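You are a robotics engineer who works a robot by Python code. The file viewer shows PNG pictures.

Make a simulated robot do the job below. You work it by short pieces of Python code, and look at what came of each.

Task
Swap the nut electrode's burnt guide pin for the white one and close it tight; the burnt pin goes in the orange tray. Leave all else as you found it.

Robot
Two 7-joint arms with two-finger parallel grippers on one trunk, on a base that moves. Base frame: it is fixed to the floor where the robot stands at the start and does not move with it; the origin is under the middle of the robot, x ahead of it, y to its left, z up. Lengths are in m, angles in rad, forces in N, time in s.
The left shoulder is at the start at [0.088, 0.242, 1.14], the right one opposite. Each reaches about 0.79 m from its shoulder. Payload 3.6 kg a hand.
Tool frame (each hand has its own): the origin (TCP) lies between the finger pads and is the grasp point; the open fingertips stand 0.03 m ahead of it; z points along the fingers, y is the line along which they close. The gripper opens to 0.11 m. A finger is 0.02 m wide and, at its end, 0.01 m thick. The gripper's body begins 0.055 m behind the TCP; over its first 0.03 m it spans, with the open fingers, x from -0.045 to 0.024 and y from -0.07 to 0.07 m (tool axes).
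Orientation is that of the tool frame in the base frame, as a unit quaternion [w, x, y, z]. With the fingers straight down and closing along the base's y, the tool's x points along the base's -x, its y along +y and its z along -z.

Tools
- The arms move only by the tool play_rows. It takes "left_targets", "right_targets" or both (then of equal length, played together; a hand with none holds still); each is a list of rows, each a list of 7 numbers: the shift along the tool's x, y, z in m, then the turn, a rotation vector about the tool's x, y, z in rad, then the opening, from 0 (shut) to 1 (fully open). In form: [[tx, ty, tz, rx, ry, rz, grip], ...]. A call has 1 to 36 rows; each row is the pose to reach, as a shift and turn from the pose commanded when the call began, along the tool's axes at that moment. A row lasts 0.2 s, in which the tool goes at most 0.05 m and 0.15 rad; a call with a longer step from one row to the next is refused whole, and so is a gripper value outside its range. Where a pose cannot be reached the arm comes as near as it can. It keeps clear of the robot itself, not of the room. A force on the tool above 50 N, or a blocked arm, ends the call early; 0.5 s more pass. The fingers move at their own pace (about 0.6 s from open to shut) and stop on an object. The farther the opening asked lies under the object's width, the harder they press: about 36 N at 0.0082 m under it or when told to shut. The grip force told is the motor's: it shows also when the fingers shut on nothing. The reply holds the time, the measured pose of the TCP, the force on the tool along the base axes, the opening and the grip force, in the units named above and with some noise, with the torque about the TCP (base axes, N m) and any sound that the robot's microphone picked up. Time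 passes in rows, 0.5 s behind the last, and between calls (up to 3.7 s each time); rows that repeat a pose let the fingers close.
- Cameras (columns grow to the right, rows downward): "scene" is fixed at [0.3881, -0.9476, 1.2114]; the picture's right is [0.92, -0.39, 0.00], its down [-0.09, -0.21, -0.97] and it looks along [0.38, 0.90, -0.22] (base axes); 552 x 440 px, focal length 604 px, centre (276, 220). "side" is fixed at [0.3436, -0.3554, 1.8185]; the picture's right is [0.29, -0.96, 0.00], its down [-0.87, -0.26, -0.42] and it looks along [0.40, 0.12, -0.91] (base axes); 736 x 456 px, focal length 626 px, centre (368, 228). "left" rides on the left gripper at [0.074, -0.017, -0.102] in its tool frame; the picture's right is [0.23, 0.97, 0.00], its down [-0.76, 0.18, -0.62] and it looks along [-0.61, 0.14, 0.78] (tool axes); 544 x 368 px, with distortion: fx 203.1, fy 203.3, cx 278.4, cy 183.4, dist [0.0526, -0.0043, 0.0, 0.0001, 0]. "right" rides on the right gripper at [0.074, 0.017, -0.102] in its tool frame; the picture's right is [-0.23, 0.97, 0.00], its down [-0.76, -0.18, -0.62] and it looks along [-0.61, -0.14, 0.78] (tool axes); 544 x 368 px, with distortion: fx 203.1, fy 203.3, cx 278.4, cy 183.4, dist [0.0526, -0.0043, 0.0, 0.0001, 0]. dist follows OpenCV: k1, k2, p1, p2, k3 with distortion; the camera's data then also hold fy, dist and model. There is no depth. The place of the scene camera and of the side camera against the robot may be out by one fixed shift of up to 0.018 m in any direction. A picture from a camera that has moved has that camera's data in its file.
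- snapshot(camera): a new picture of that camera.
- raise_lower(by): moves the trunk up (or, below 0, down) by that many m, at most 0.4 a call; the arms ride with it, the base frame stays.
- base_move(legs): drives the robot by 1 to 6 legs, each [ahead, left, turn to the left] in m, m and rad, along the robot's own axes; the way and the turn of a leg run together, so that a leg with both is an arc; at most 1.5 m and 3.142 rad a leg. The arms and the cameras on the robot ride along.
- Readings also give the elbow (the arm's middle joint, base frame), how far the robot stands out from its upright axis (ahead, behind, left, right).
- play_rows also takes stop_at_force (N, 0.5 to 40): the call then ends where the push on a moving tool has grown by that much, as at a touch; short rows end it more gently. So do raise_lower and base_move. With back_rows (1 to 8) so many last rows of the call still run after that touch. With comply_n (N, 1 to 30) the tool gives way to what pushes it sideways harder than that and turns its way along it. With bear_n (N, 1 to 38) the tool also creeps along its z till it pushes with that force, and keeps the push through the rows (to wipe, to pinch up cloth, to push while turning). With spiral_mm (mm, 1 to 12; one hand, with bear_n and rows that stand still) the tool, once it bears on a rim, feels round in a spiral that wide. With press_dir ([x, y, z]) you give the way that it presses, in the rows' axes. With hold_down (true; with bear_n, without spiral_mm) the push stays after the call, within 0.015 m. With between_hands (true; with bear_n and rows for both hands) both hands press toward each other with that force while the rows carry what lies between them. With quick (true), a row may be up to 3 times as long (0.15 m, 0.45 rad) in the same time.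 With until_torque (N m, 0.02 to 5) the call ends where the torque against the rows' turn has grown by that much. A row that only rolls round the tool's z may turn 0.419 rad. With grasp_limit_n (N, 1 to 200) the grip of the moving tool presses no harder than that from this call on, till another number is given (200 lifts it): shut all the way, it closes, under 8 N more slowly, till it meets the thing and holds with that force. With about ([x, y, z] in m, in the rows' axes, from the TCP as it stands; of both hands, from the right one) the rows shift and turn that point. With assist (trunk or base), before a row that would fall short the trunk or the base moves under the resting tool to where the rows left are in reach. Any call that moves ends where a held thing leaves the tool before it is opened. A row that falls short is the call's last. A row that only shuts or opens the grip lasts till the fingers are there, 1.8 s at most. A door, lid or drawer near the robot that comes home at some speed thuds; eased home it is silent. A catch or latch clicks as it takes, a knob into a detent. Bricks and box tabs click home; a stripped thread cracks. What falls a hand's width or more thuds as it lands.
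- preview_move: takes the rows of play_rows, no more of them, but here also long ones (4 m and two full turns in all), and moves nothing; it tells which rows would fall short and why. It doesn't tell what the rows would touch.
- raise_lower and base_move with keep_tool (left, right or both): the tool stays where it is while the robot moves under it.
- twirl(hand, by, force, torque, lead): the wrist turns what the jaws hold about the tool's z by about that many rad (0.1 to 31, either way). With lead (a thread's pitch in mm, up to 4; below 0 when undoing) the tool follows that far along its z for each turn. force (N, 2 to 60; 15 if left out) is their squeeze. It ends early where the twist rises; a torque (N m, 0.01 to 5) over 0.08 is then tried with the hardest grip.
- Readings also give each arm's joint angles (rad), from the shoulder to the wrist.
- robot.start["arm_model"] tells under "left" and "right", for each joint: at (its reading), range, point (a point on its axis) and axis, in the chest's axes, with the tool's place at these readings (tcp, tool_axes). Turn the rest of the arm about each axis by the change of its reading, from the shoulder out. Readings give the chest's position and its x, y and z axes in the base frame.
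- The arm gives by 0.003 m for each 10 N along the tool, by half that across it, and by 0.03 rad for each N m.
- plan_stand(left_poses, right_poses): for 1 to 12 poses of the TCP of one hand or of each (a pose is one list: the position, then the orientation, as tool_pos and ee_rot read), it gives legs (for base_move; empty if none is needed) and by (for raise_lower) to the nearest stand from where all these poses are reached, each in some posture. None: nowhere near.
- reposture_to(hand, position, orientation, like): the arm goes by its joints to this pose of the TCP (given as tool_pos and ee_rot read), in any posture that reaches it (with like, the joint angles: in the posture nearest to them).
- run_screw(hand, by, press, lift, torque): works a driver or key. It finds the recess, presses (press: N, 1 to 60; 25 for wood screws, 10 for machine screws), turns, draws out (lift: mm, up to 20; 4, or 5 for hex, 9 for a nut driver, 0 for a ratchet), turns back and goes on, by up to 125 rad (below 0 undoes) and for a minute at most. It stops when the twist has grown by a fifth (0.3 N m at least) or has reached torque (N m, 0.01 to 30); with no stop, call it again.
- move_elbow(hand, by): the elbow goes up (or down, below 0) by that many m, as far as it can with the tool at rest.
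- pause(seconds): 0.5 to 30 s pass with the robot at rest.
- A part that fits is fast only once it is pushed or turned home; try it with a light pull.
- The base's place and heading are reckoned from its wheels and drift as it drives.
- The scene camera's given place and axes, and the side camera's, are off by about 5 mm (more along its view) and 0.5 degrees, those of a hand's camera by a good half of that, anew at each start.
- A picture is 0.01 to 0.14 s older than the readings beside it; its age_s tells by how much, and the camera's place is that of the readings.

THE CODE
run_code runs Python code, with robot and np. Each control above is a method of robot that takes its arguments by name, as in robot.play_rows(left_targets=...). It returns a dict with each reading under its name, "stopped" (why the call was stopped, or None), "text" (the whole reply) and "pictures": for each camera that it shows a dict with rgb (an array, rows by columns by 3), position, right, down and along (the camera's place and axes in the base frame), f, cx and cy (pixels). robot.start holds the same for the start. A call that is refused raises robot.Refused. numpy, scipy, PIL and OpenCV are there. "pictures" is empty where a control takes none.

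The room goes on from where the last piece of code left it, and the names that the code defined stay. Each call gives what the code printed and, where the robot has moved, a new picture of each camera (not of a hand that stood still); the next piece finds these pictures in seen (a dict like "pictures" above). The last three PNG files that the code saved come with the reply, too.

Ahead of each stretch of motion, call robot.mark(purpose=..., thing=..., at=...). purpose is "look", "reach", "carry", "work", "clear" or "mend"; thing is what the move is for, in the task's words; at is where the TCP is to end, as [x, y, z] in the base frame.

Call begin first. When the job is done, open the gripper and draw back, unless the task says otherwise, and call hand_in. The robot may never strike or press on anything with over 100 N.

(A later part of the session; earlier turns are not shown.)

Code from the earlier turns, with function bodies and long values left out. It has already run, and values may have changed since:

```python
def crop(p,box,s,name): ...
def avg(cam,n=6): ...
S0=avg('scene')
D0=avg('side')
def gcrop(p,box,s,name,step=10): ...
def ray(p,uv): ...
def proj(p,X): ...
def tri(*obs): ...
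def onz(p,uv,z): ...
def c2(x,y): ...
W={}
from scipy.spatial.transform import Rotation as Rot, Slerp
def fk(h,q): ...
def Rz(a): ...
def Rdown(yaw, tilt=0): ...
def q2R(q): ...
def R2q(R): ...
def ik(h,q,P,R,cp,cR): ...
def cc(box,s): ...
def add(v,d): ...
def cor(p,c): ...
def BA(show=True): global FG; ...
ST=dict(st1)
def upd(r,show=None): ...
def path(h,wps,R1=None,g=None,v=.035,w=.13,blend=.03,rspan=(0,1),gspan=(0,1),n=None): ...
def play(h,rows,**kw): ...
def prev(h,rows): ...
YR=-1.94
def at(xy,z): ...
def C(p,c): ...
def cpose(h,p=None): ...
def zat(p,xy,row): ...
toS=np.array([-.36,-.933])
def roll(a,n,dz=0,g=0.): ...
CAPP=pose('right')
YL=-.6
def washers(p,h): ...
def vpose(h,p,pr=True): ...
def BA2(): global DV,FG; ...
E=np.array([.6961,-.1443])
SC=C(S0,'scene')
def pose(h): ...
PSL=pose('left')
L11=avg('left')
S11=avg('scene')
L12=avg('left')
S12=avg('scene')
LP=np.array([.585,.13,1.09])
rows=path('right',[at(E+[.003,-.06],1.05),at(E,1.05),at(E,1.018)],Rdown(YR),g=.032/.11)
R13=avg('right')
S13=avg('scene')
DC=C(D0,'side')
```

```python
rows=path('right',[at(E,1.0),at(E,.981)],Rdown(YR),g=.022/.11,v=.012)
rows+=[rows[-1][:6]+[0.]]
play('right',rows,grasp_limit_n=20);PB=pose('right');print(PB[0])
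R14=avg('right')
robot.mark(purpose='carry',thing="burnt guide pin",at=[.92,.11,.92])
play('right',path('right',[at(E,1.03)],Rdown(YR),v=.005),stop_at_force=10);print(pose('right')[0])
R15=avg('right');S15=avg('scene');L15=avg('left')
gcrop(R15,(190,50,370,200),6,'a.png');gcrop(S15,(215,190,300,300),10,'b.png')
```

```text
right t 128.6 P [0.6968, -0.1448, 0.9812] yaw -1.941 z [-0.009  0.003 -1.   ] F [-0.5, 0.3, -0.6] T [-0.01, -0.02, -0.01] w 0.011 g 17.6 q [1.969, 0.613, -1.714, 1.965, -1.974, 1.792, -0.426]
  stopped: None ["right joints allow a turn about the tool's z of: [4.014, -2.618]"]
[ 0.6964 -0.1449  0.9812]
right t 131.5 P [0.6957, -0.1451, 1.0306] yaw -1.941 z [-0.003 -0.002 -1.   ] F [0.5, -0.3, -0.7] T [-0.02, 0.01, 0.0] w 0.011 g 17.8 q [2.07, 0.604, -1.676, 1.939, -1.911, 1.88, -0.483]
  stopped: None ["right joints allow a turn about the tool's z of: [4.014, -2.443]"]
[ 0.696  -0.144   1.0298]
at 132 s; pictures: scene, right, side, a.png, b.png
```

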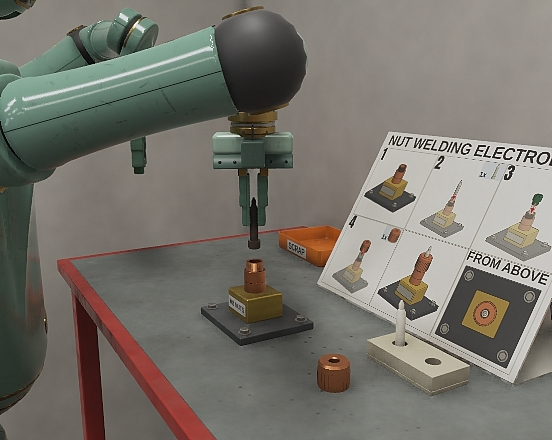

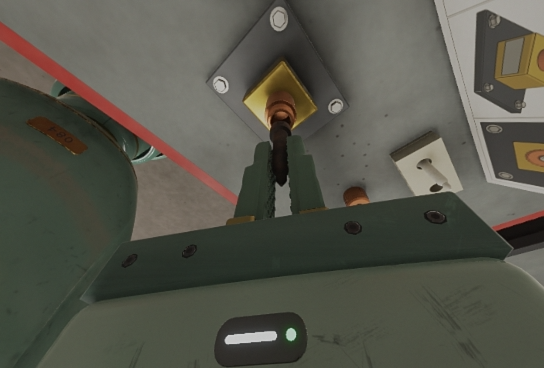

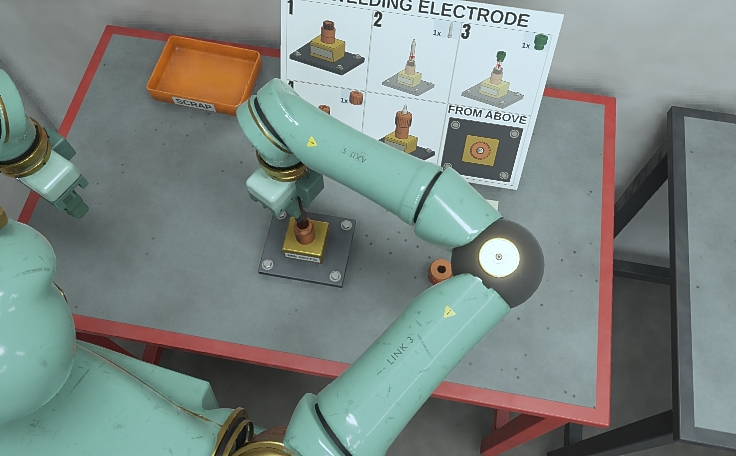

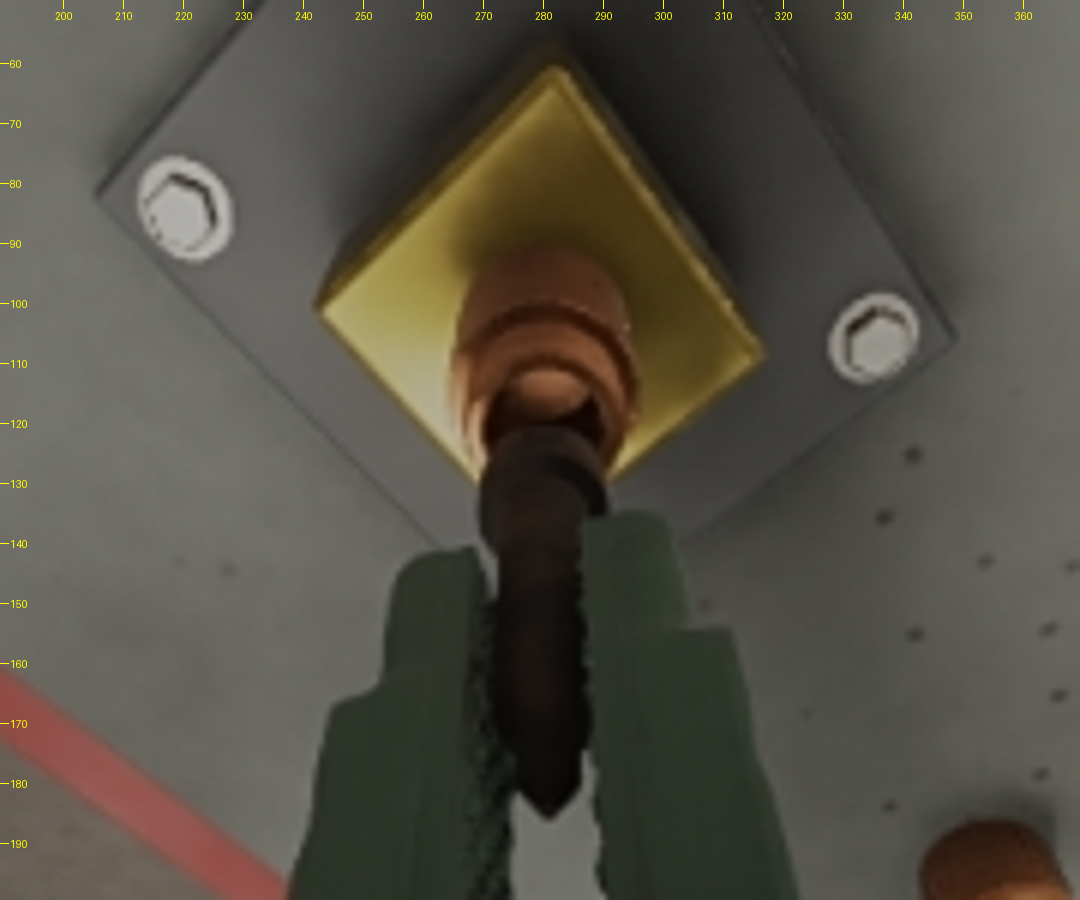

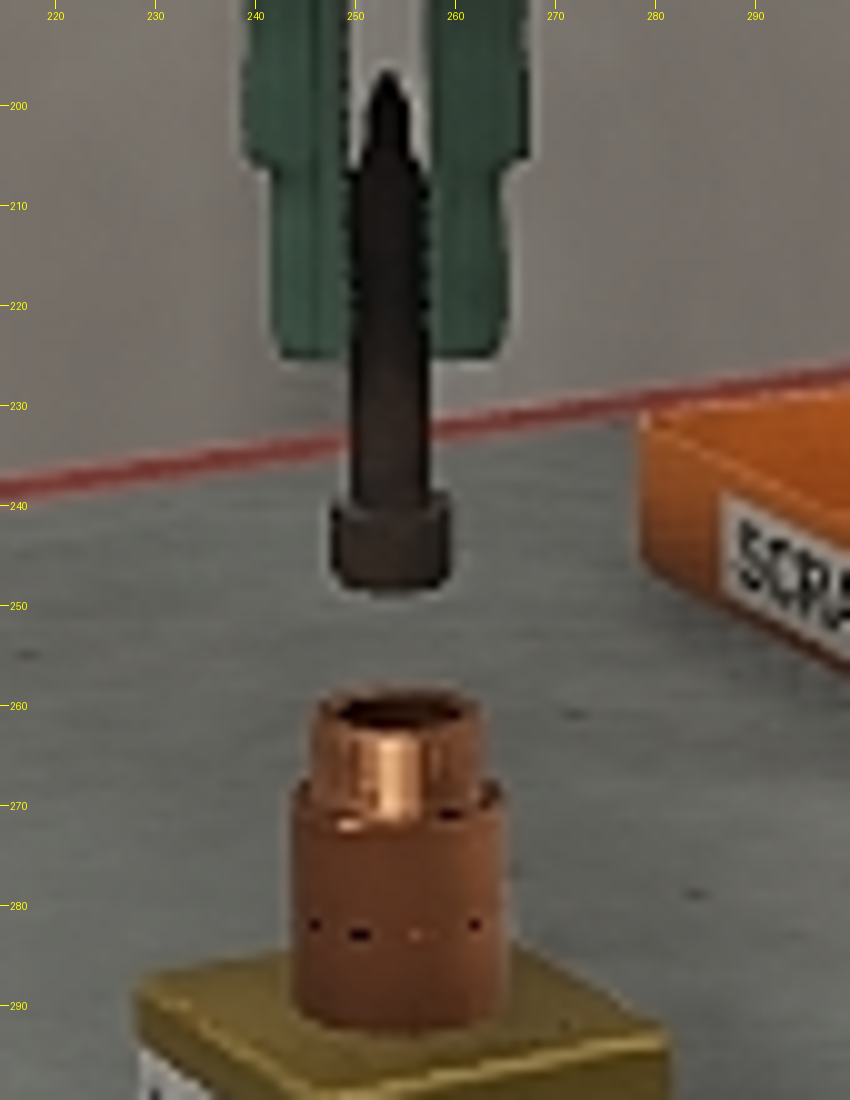

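```python
def box(x,y,z,n=5):return np.array(np.meshgrid(np.linspace(*x,n),np.linspace(*y,n),np.linspace(*z,n))).reshape(3,-1).T
HAND=np.vstack([box((-.01,.01),(-.03,.03),(-.055,.03)),box((-.024,.024),(-.065,.065),(-.11,-.055)),box((-.045,0),(-.03,.03),(-.11,-.055)),box((.055,.1),(-.005,.04),(-.13,-.09)),box((-.055,.055),(-.055,.055),(-.24,-.13)),box((-.009,.009),(-.009,.009),(0,.066),3)])
SH=np.array([np.array([.854,-.0405,.855])+a*np.array([.046,-.415,0])+b*np.array([.129,.014,.221]) for a in np.linspace(0,1,60) for b in np.linspace(0,1.25,45)])
tc=np.array([[.894,.229],[.9035,.053],[1.032,.062],[1.022,.239],[.894,.229]]);TR=np.array([np.r_[tc[i]+(tc[i+1]-tc[i])*t,.886] for i in range(4) for t in np.linspace(0,1,50)])
from scipy.spatial import cKDTree
def clear(h,rows):
    P,R=pose(h);out=[]
    for r_ in rows:
        X=P+R@r_[:3]+HAND@(R@Rot.from_rotvec(r_[3:6]).as_matrix()).T
        out.append([cKDTree(O).query(X)[0].min() for O in(SH,TR)])
    print('sheet,tray',np.min(out,0))
RT=Rdown(.6-np.pi,-.88);foot=np.array([.975,.15,.861]);PT=foot-RT[:,2]*.0655;print(PT)
rows=path('right',[[.80,.03,1.03],PT+[-.005,0,.06],PT+[0,0,.012]],RT,rspan=(.05,.85),blend=.05)
clear('right',rows);prev('right',rows);print(len(rows))
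cp=np.array(ST['chest position']);cR=np.array(ST['chest axes']).T
print(ik('right',ST['right_joint angles'],PT,RT,cp,cR))
```

```text
[0.9333 0.1215 0.9027]
sheet,tray [0.0531 0.0239]
every row is in reach
15
(array([ 1.4649, -0.1754, -1.4297,  0.7929, -2.5601,  0.8151,  0.3635]), np.float64(8.487333488914047e-06), array([ 0.6256, -0.1802,  1.0539]))
at 132 s; pictures: scene, side
```

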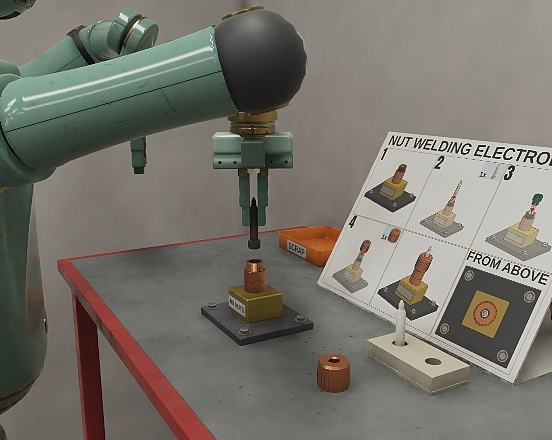

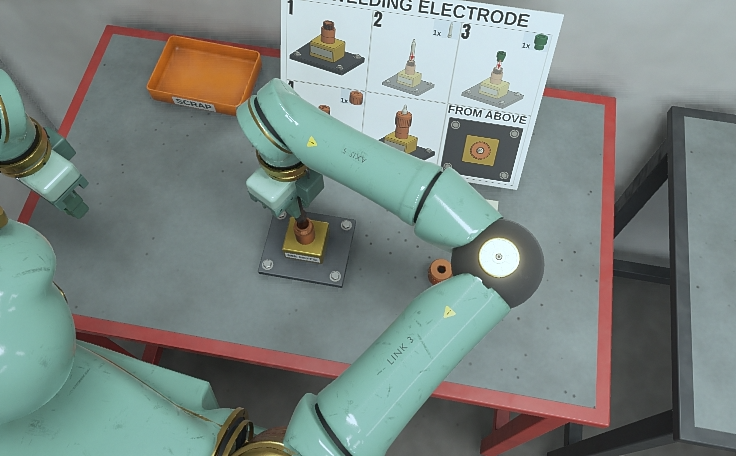

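```python
robot.mark(purpose='carry',thing="burnt guide pin (to the orange tray)",at=[float(x) for x in PT])
play('right',rows);print(pose('right')[0],ST['right_elbow'])
if ST['stopped'] is None and np.linalg.norm(pose('right')[0]-PT-[0,0,.012])<.006:
    play('right',path('right',[PT+[0,0,-.003]],RT,n=7),stop_at_force=2.5);print(pose('right')[0])
```

```text
right t 135.0 P [0.9327, 0.1222, 0.915] yaw -2.535 z [ 0.635  0.433 -0.639] F [0.3, 0.4, -1.1] T [0.01, 0.02, -0.02] w 0.011 g 17.9 q [1.496, -0.166, -1.45, 0.815, -2.531, 0.833, 0.365]
  stopped: None ["right joints allow a turn about the tool's z of: [2.793, -3.84]"]
[0.9328 0.1224 0.915 ] [0.6283, -0.1812, 1.0631]
right t 137.2 P [0.934, 0.121, 0.9012] yaw -2.549 z [ 0.642  0.434 -0.632] F [0.5, 1.0, -0.3] T [-0.01, 0.01, -0.01] w 0.011 g 17.7 q [1.468, -0.171, -1.45, 0.794, -2.553, 0.798, 0.389]
  stopped: stopped in row 7 (right hand): the force on the tool changed by as much as was asked; the commanded pose now lies on the row's line, as far along as the tool got ["right joints allow a turn about the tool's z of: [2.793, -3.84]", "stopped in row 7 (right hand): the force on the tool changed by as much as was asked; the commanded pose now lies on the row's line, as far along as the tool got"]
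[0.9334 0.1211 0.9014]
at 137 s; pictures: scene, right, side
```

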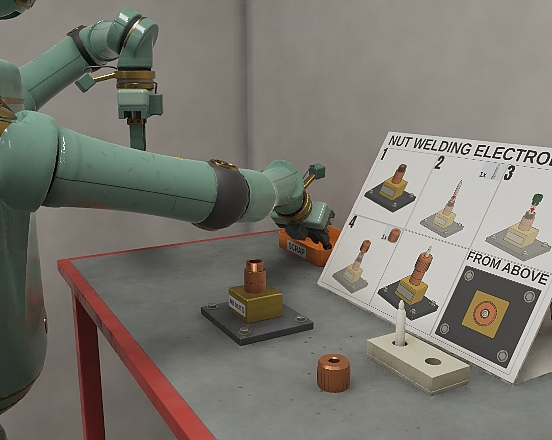

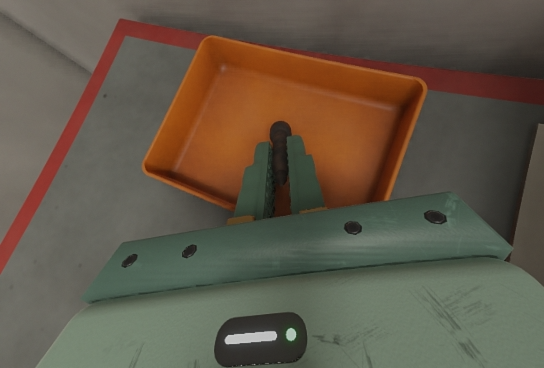

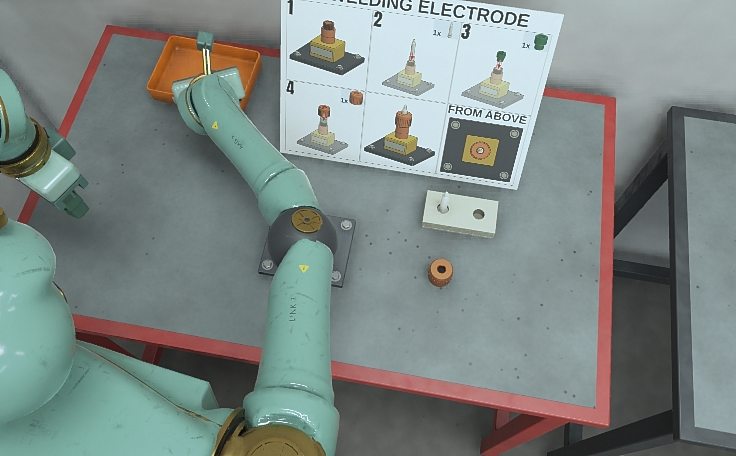

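```python
robot.mark(purpose='clear',thing="burnt guide pin (in the orange tray)",at=[float(x) for x in PT])
play('right',[[0,0,0,0,0,0,.032/.11]])
WP=np.array([.819,-.3408])
rows=path('right',[PT+[-.015,-.005,.09],[.79,-.02,1.04],at(WP,1.02),at(WP,.962)],Rdown(YR),rspan=(.08,.6),blend=.06)
clear('right',rows);prev('right',rows)
gcrop(avg('right'),(140,30,440,230),4,'a.png')
```

```text
right t 137.8 P [0.9337, 0.1208, 0.9007] yaw -2.547 z [ 0.64   0.435 -0.634] F [0.8, -0.1, 0.5] T [0.0, 0.01, 0.01] w 0.032 g 0.1 q [1.468, -0.169, -1.452, 0.798, -2.555, 0.799, 0.391]
  stopped: None ["right joints allow a turn about the tool's z of: [2.793, -3.84]"]
sheet,tray [0.0513 0.0185]
every row is in reach
at 138 s; pictures: scene, right, side, a.png
```

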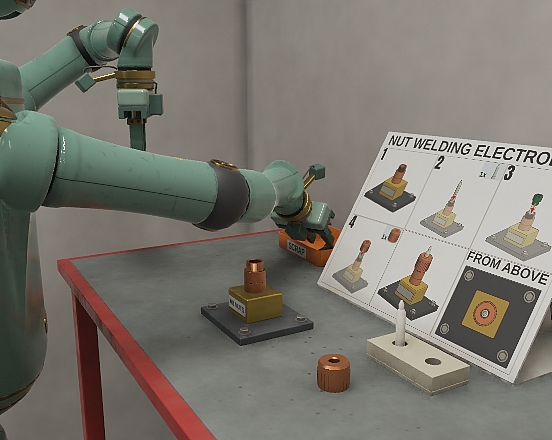

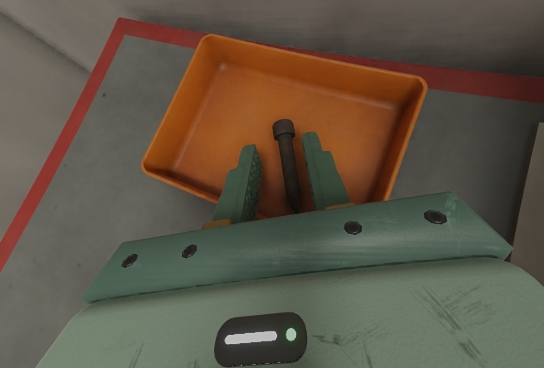

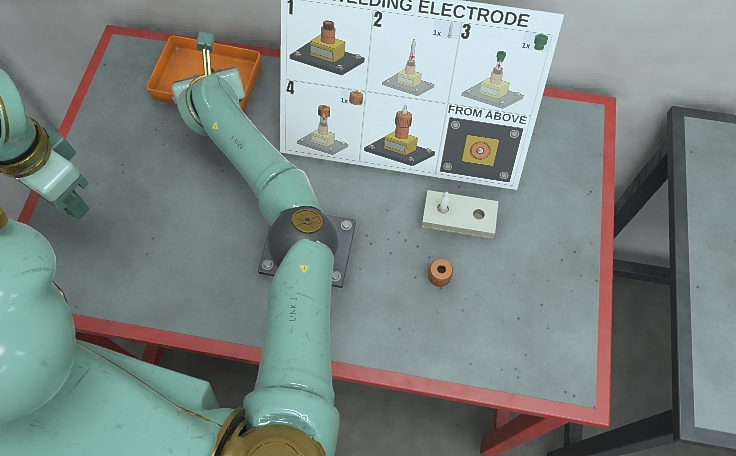

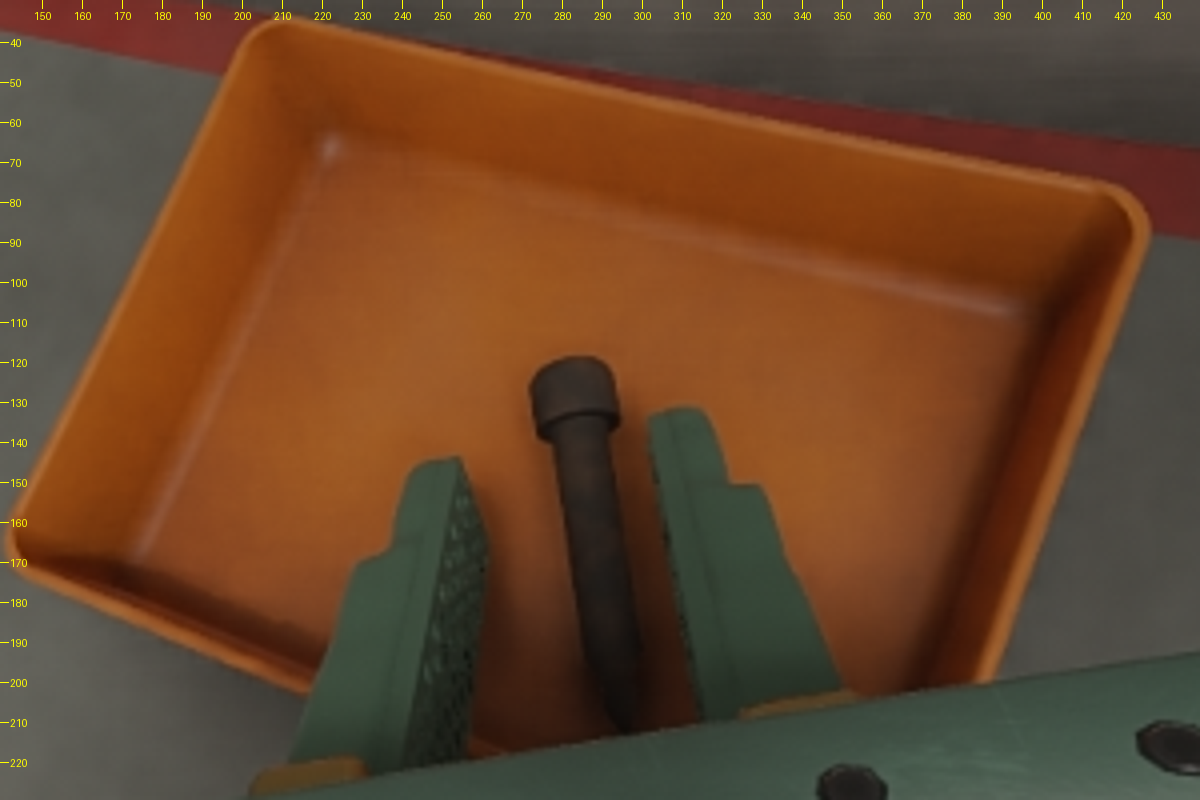

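```python
robot.mark(purpose='reach',thing="white guide pin",at=[.819,-.341,.922])
play('right',rows);print(pose('right'))
R16=avg('right');S16=avg('scene');st16=dict(ST)
gcrop(R16,(190,50,370,200),6,'a.png');gcrop(S16,(360,260,450,360),10,'b.png')
for k in('wtip','hole1','rackNL','rackFL','hole2'):print(k,proj(C(R16,'right'),W[k]))
```

```text
right t 142.9 P [0.821, -0.3414, 0.9607] yaw -1.938 z [ 0.001  0.003 -1.   ] F [0.6, -0.8, -0.5] T [0.03, 0.0, 0.0] w 0.032 g 0.1 q [1.981, 0.824, -1.88, 1.426, -1.934, 1.738, -1.169]
  stopped: None ["right joints allow a turn about the tool's z of: [4.538, -1.745]"]
(array([ 0.8209, -0.3413,  0.9608]), array([[ 0.3579,  0.9338,  0.0016],
       [ 0.9338, -0.3579,  0.0016],
       [ 0.0021,  0.0009, -1.    ]]))
wtip [278.0632 151.2168]
hole1 [278.2353 121.9624]
rackNL [233.0099 117.8715]
rackFL [282.614  70.866]
hole2 [313.4432 162.3624]
at 143 s; pictures: scene, right, side, a.png, b.png
```

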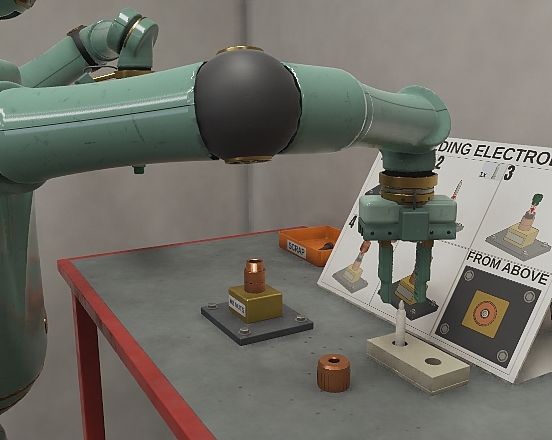

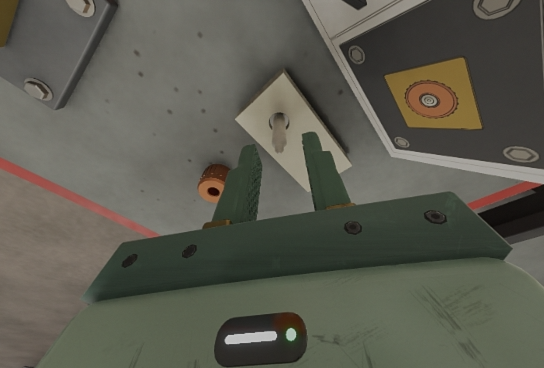

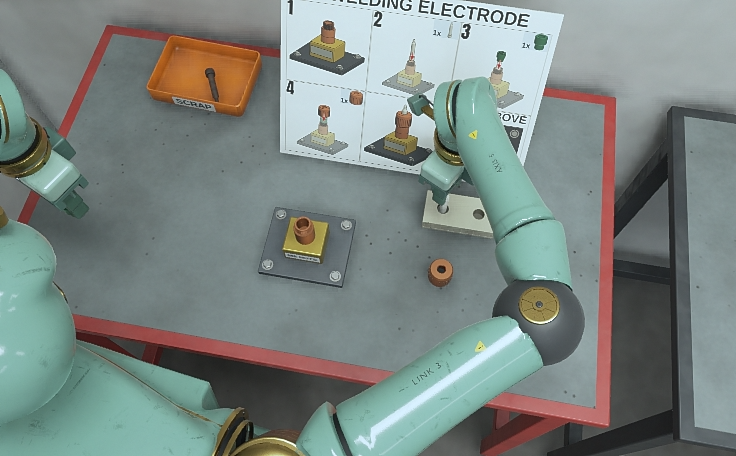

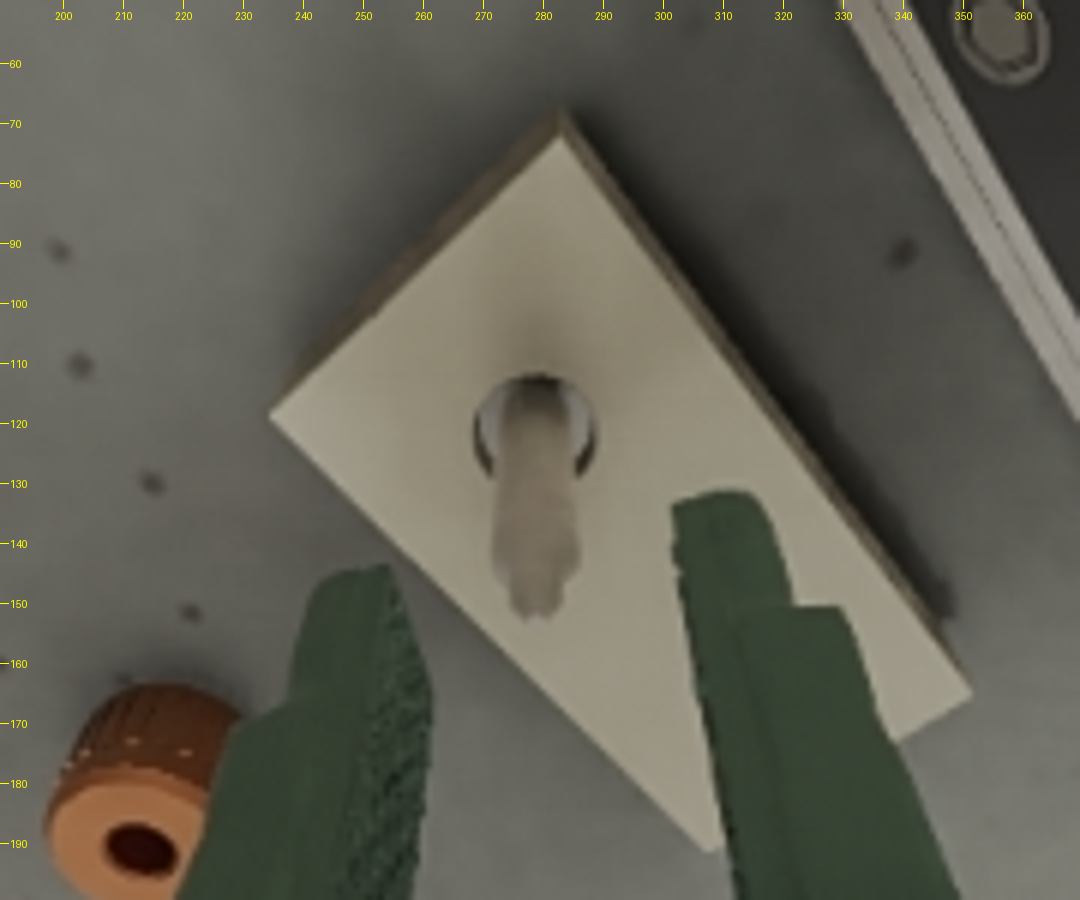

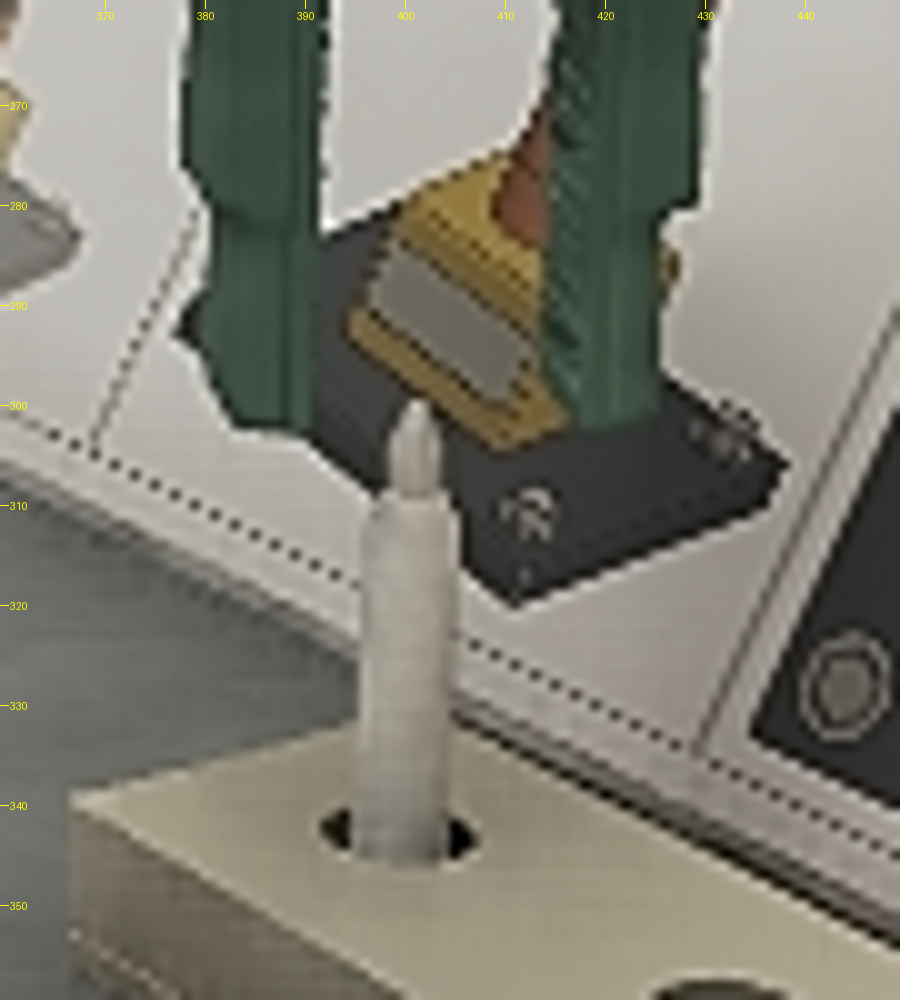

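```python
WP=np.array([.8191,-.3416])
rows=path('right',[at(WP,.945),at(WP,.9222)],Rdown(YR),g=.022/.11,v=.012)
rows+=[rows[-1][:6]+[0.]]
play('right',rows,grasp_limit_n=20);print(pose('right')[0])
R17=avg('right');S17=avg('scene')
if .009<ST['right_width']<.013:
    robot.mark(purpose='carry',thing="white guide pin",at=[.696,-.144,.981])
    P0=pose('right')[0]
    rows=path('right',[at(P0,.975),at((P0[:2]+E)/2,1.045),at(E,1.045),at(E,1.02)],Rdown(YR),v=.025,blend=.025)
    clear('right',rows);play('right',rows);print(pose('right'))
R18=avg('right');S18=avg('scene');L18=avg('left');D18=avg('side')
gcrop(R18,(190,50,370,200),6,'a.png');gcrop(S18,(215,190,300,300),10,'b.png');gcrop(D18,(270,180,340,260),12,'c.png')
```

```text
right t 145.3 P [0.8186, -0.3421, 0.9221] yaw -1.938 z [-0.002  0.003 -1.   ] F [0.5, 0.3, 1.0] T [0.01, -0.02, 0.0] w 0.0109 g 18.1 q [1.901, 0.827, -1.876, 1.433, -1.944, 1.658, -1.126]
  stopped: None ["right joints allow a turn about the tool's z of: [4.538, -1.92]"]
[ 0.8187 -0.3422  0.9235]
sheet,tray [0.0538 0.2826]
right t 148.8 P [0.6978, -0.1432, 1.0183] yaw -1.939 z [-0.001  0.002 -1.   ] F [0.1, 0.4, -0.5] T [-0.02, -0.01, 0.01] w 0.0109 g 18.1 q [2.049, 0.604, -1.688, 1.941, -1.922, 1.855, -0.473]
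  stopped: None ["right joints allow a turn about the tool's z of: [4.014, -2.443]"]
(array([ 0.6975, -0.143 ,  1.0192]), array([[ 0.3592,  0.9333,  0.0006],
       [ 0.9333, -0.3592,  0.0004],
       [ 0.0005,  0.0004, -1.    ]]))
at 149 s; pictures: scene, right, side, a.png, b.png, c.png
```

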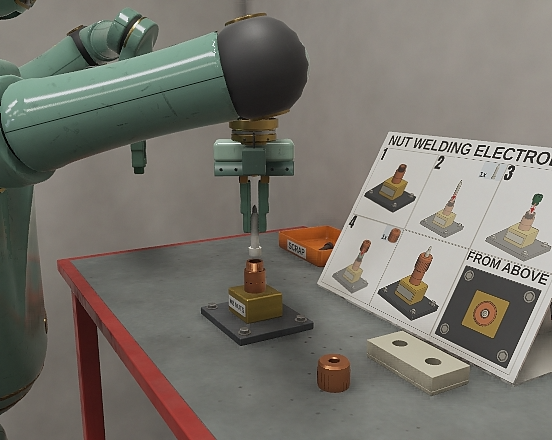

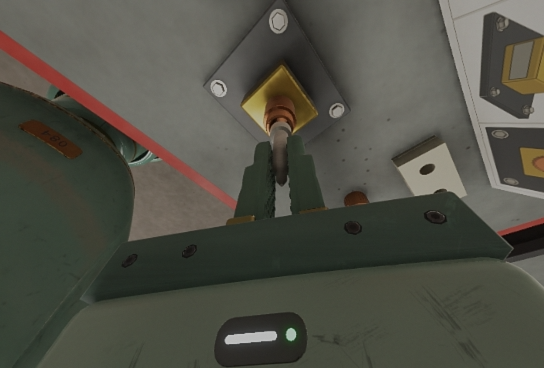

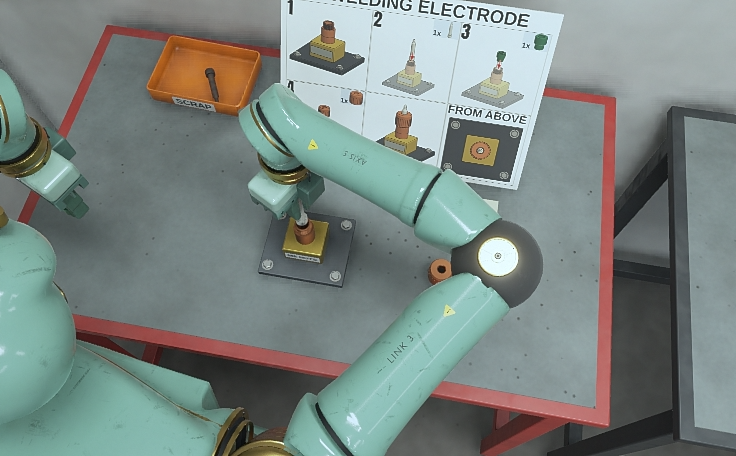

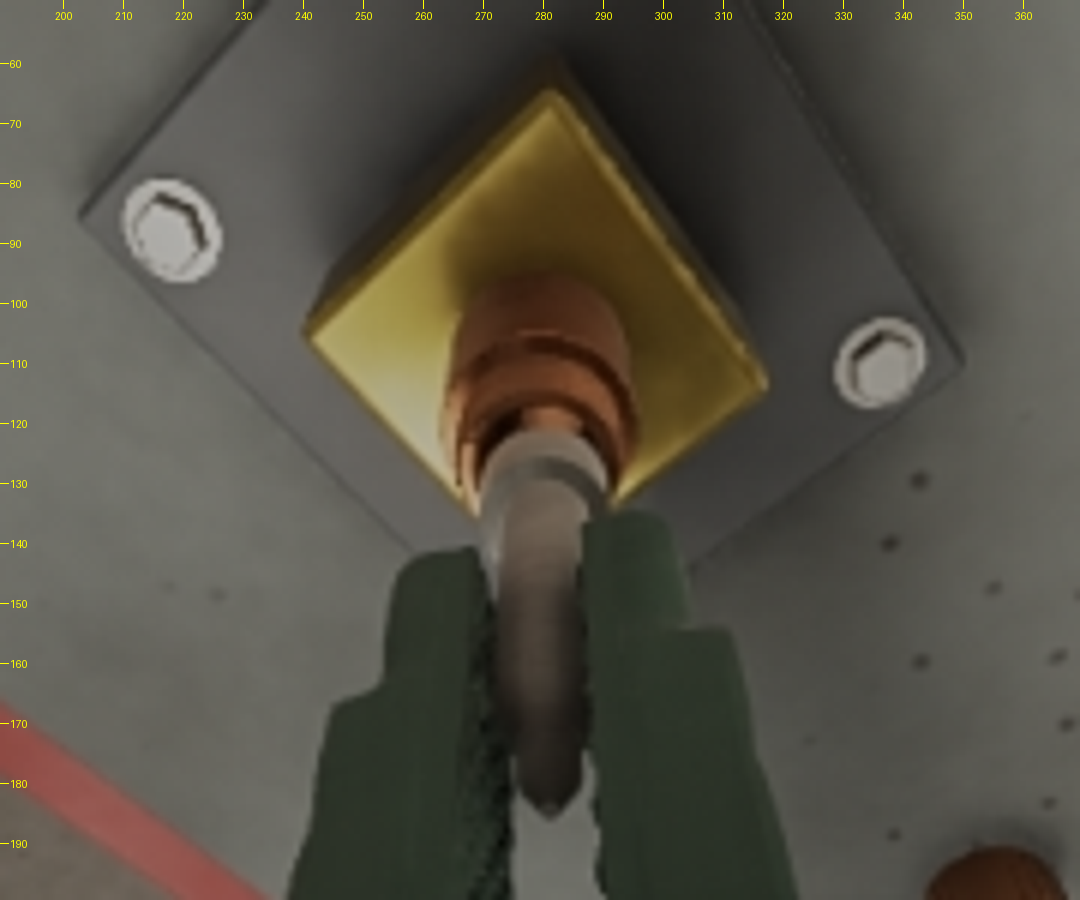

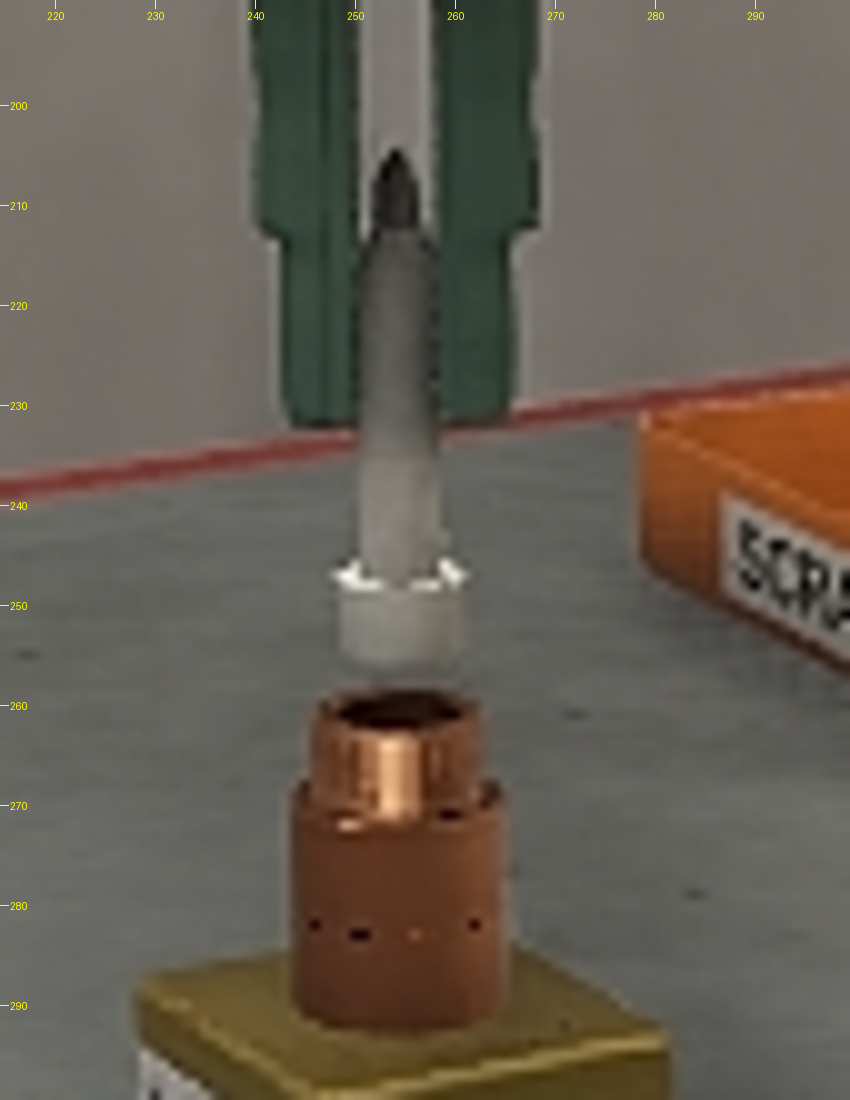

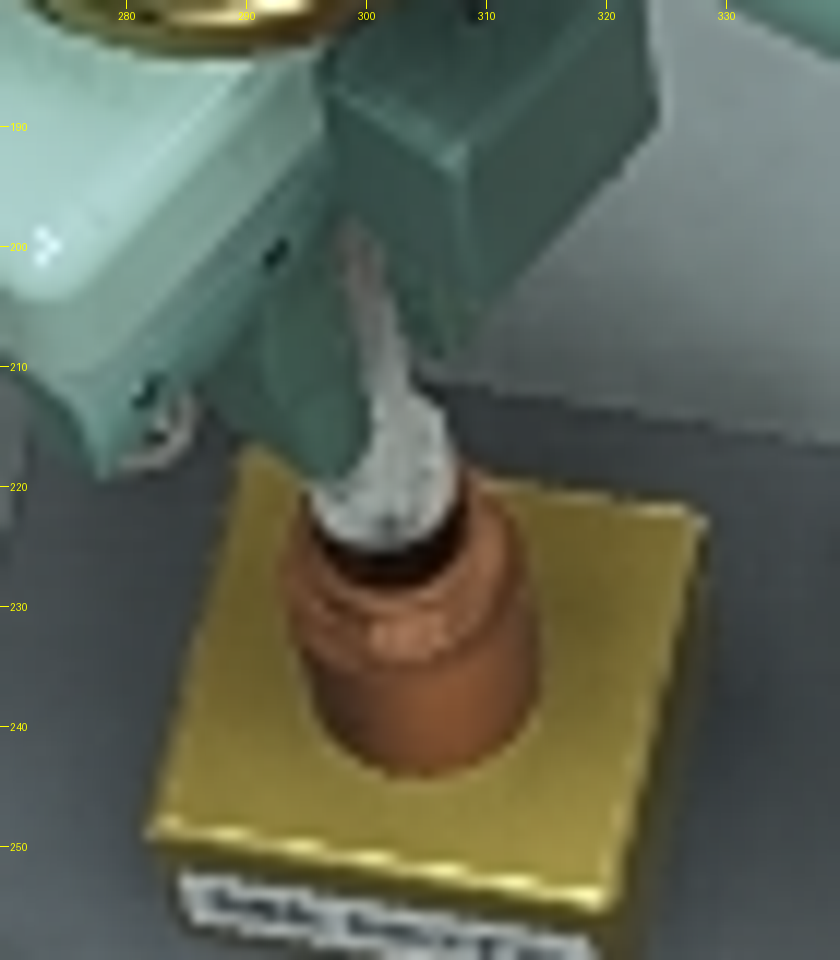

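```python
EP=np.array([.6965,-.1443])
play('right',path('right',[at(EP,1.0155),at(EP,.978)],Rdown(YR),v=.003,blend=.002),stop_at_force=4);print(pose('right')[0])
R19=avg('right');S19=avg('scene')
gcrop(R19,(190,50,370,200),6,'a.png');gcrop(S19,(215,190,300,300),10,'b.png')
```

```text
right t 152.8 P [0.696, -0.1449, 0.9819] yaw -1.948 z [ 0.  0. -1.] F [0.1, 0.0, 0.0] T [0.03, -0.01, 0.04] w 0.0109 g 17.9 q [1.972, 0.613, -1.716, 1.969, -1.976, 1.789, -0.415]
  stopped: stopped in row 17 (right hand): the force on the tool changed by as much as was asked; the commanded pose now lies on the row's line, as far along as the tool got ["right joints allow a turn about the tool's z of: [3.84, -2.618]", "stopped in row 17 (right hand): the force on the tool changed by as much as was asked; the commanded pose now lies on the row's line, as far along as the tool got"]
[ 0.6963 -0.1445  0.9813]
at 153 s; pictures: scene, right, side, a.png, b.png
```

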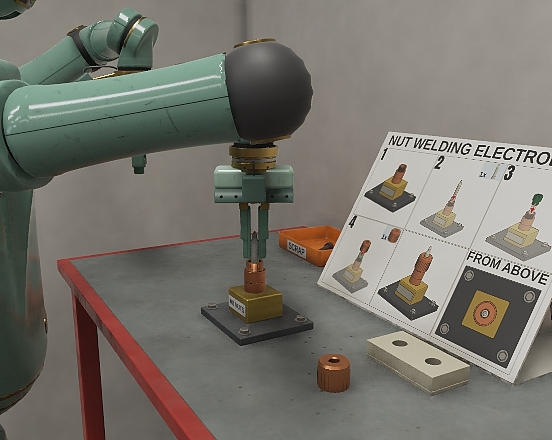

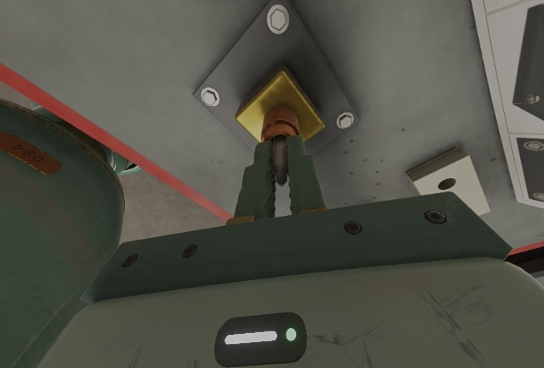

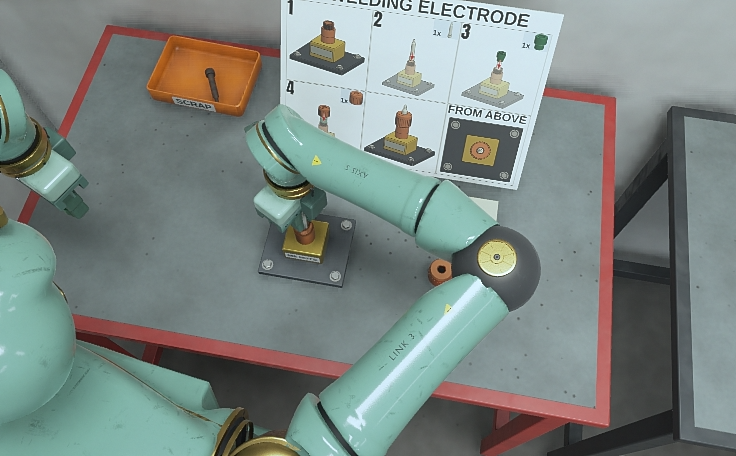

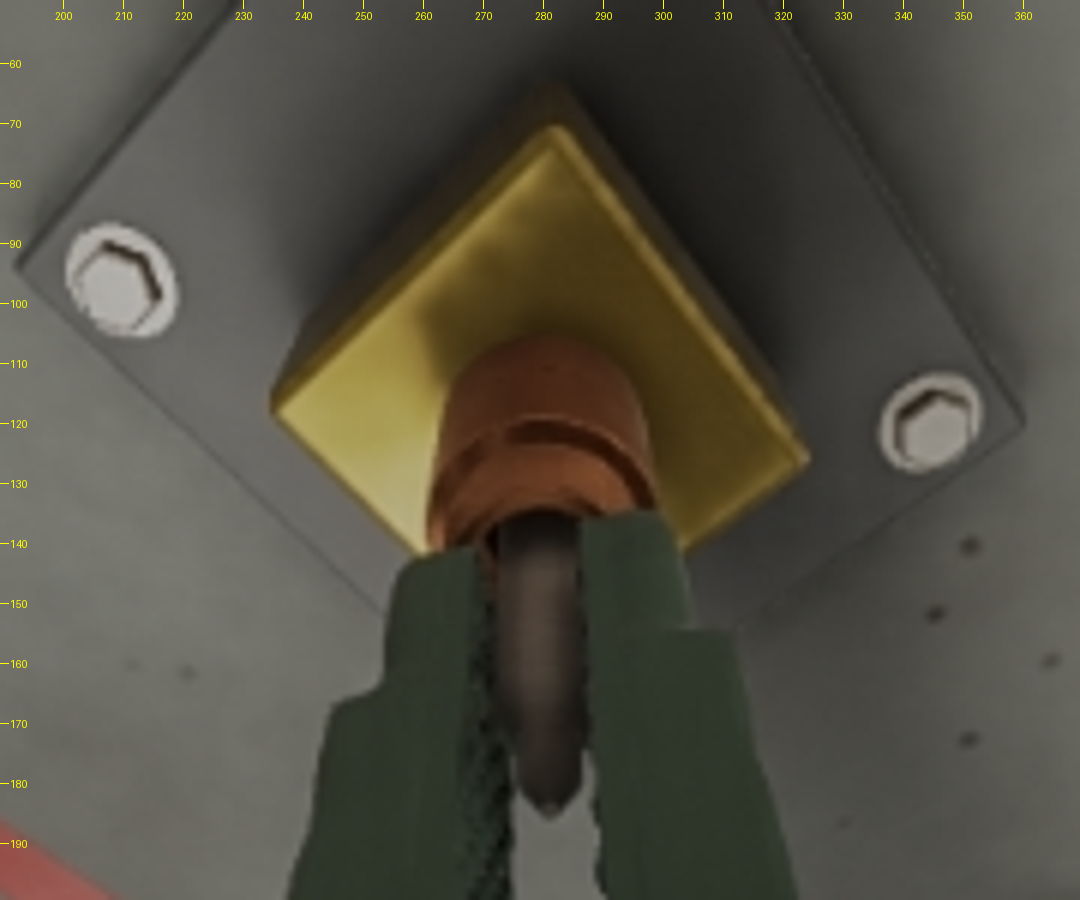

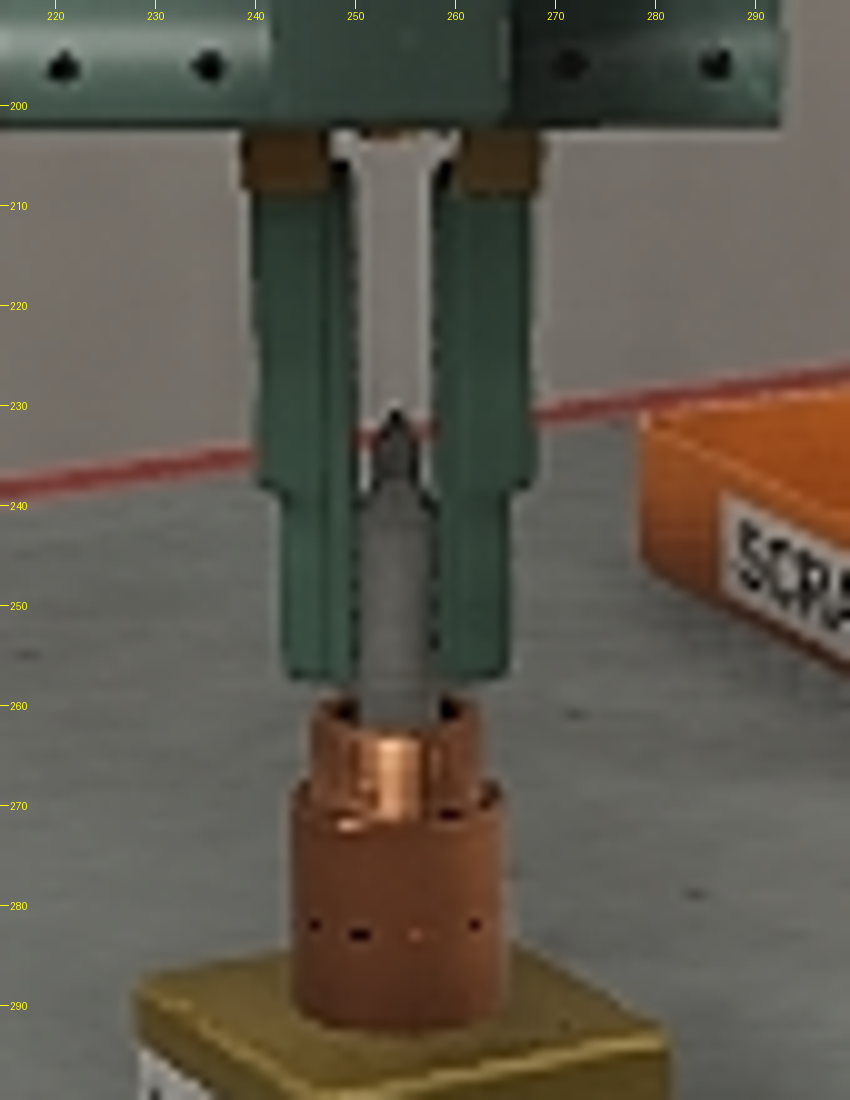

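```python
robot.mark(purpose='clear',thing="white guide pin",at=[.696,-.144,1.04])
g=.028/.11
play('right',[[0,0,0,0,0,0,g]])
YC2=-1.093
robot.mark(purpose='reach',thing="nut electrode's cap",at=[.71,-.3645,.885])
CAPXY=CAPP[0][:2]
rows=path('right',[at(E,1.055),at(CAPXY,1.01),at(CAPXY,.925)],Rdown(YC2),g=.054/.11,blend=.025,rspan=(.2,.9),gspan=(0,.7),v=.03)
prev('right',rows);play('right',rows);print(pose('right')[0])
S20=avg('scene');D20=avg('side');R20=avg('right')
robot.mark(purpose='carry',thing="green sleeve (onto the white pin)",at=[.6968,-.1448,.977])
EL=PSL[0][:2]
rows=path('left',[at(EL,1.08),at(EL,1.042)],Rdown(YL),blend=.03,v=.03)
prev('left',rows);play('left',rows);print(pose('left'))
L21=avg('left');S21=avg('scene')
gcrop(L21,(190,70,370,220),6,'a.png');gcrop(S21,(215,190,300,300),10,'b.png');gcrop(D20,(270,180,340,260),12,'c.png')
```

```text
right t 153.5 P [0.6958, -0.1453, 0.9819] yaw -1.948 z [ 0.  0. -1.] F [0.0, 0.4, 0.3] T [-0.02, 0.01, 0.0] w 0.0279 g 0.1 q [1.974, 0.613, -1.716, 1.97, -1.976, 1.789, -0.415]
  stopped: None ["right joints allow a turn about the tool's z of: [3.84, -2.618]"]
every row is in reach
right t 157.1 P [0.7095, -0.3637, 0.9245] yaw -1.089 z [-0.003 -0.001 -1.   ] F [-0.2, 0.3, -0.3] T [0.01, -0.03, 0.0] w 0.0543 g 0.0 q [2.025, 1.154, -1.97, 1.932, -2.028, 1.663, -1.801]
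  stopped: None ["right joints allow a turn about the tool's z of: [4.887, -1.222]"]
[ 0.71   -0.3641  0.9254]
every row is in reach
left t 160.9 P [0.6962, -0.1429, 1.0428] yaw -0.601 z [ 0.003  0.001 -1.   ] F [0.8, -0.2, -0.3] T [0.0, 0.03, -0.01] w 0.0227 g 14.6 q [2.066, -0.182, -1.634, 1.246, 2.498, -1.895, 1.422]
  stopped: None ["left joints allow a turn about the tool's z of: [5.061, -1.92]"]
(array([ 0.6963, -0.1441,  1.0428]), array([[-0.8254,  0.5645,  0.0016],
       [ 0.5645,  0.8254,  0.0035],
       [ 0.0007,  0.0037, -1.    ]]))
at 161 s; pictures: scene, right, left, side, a.png, b.png, c.png
```

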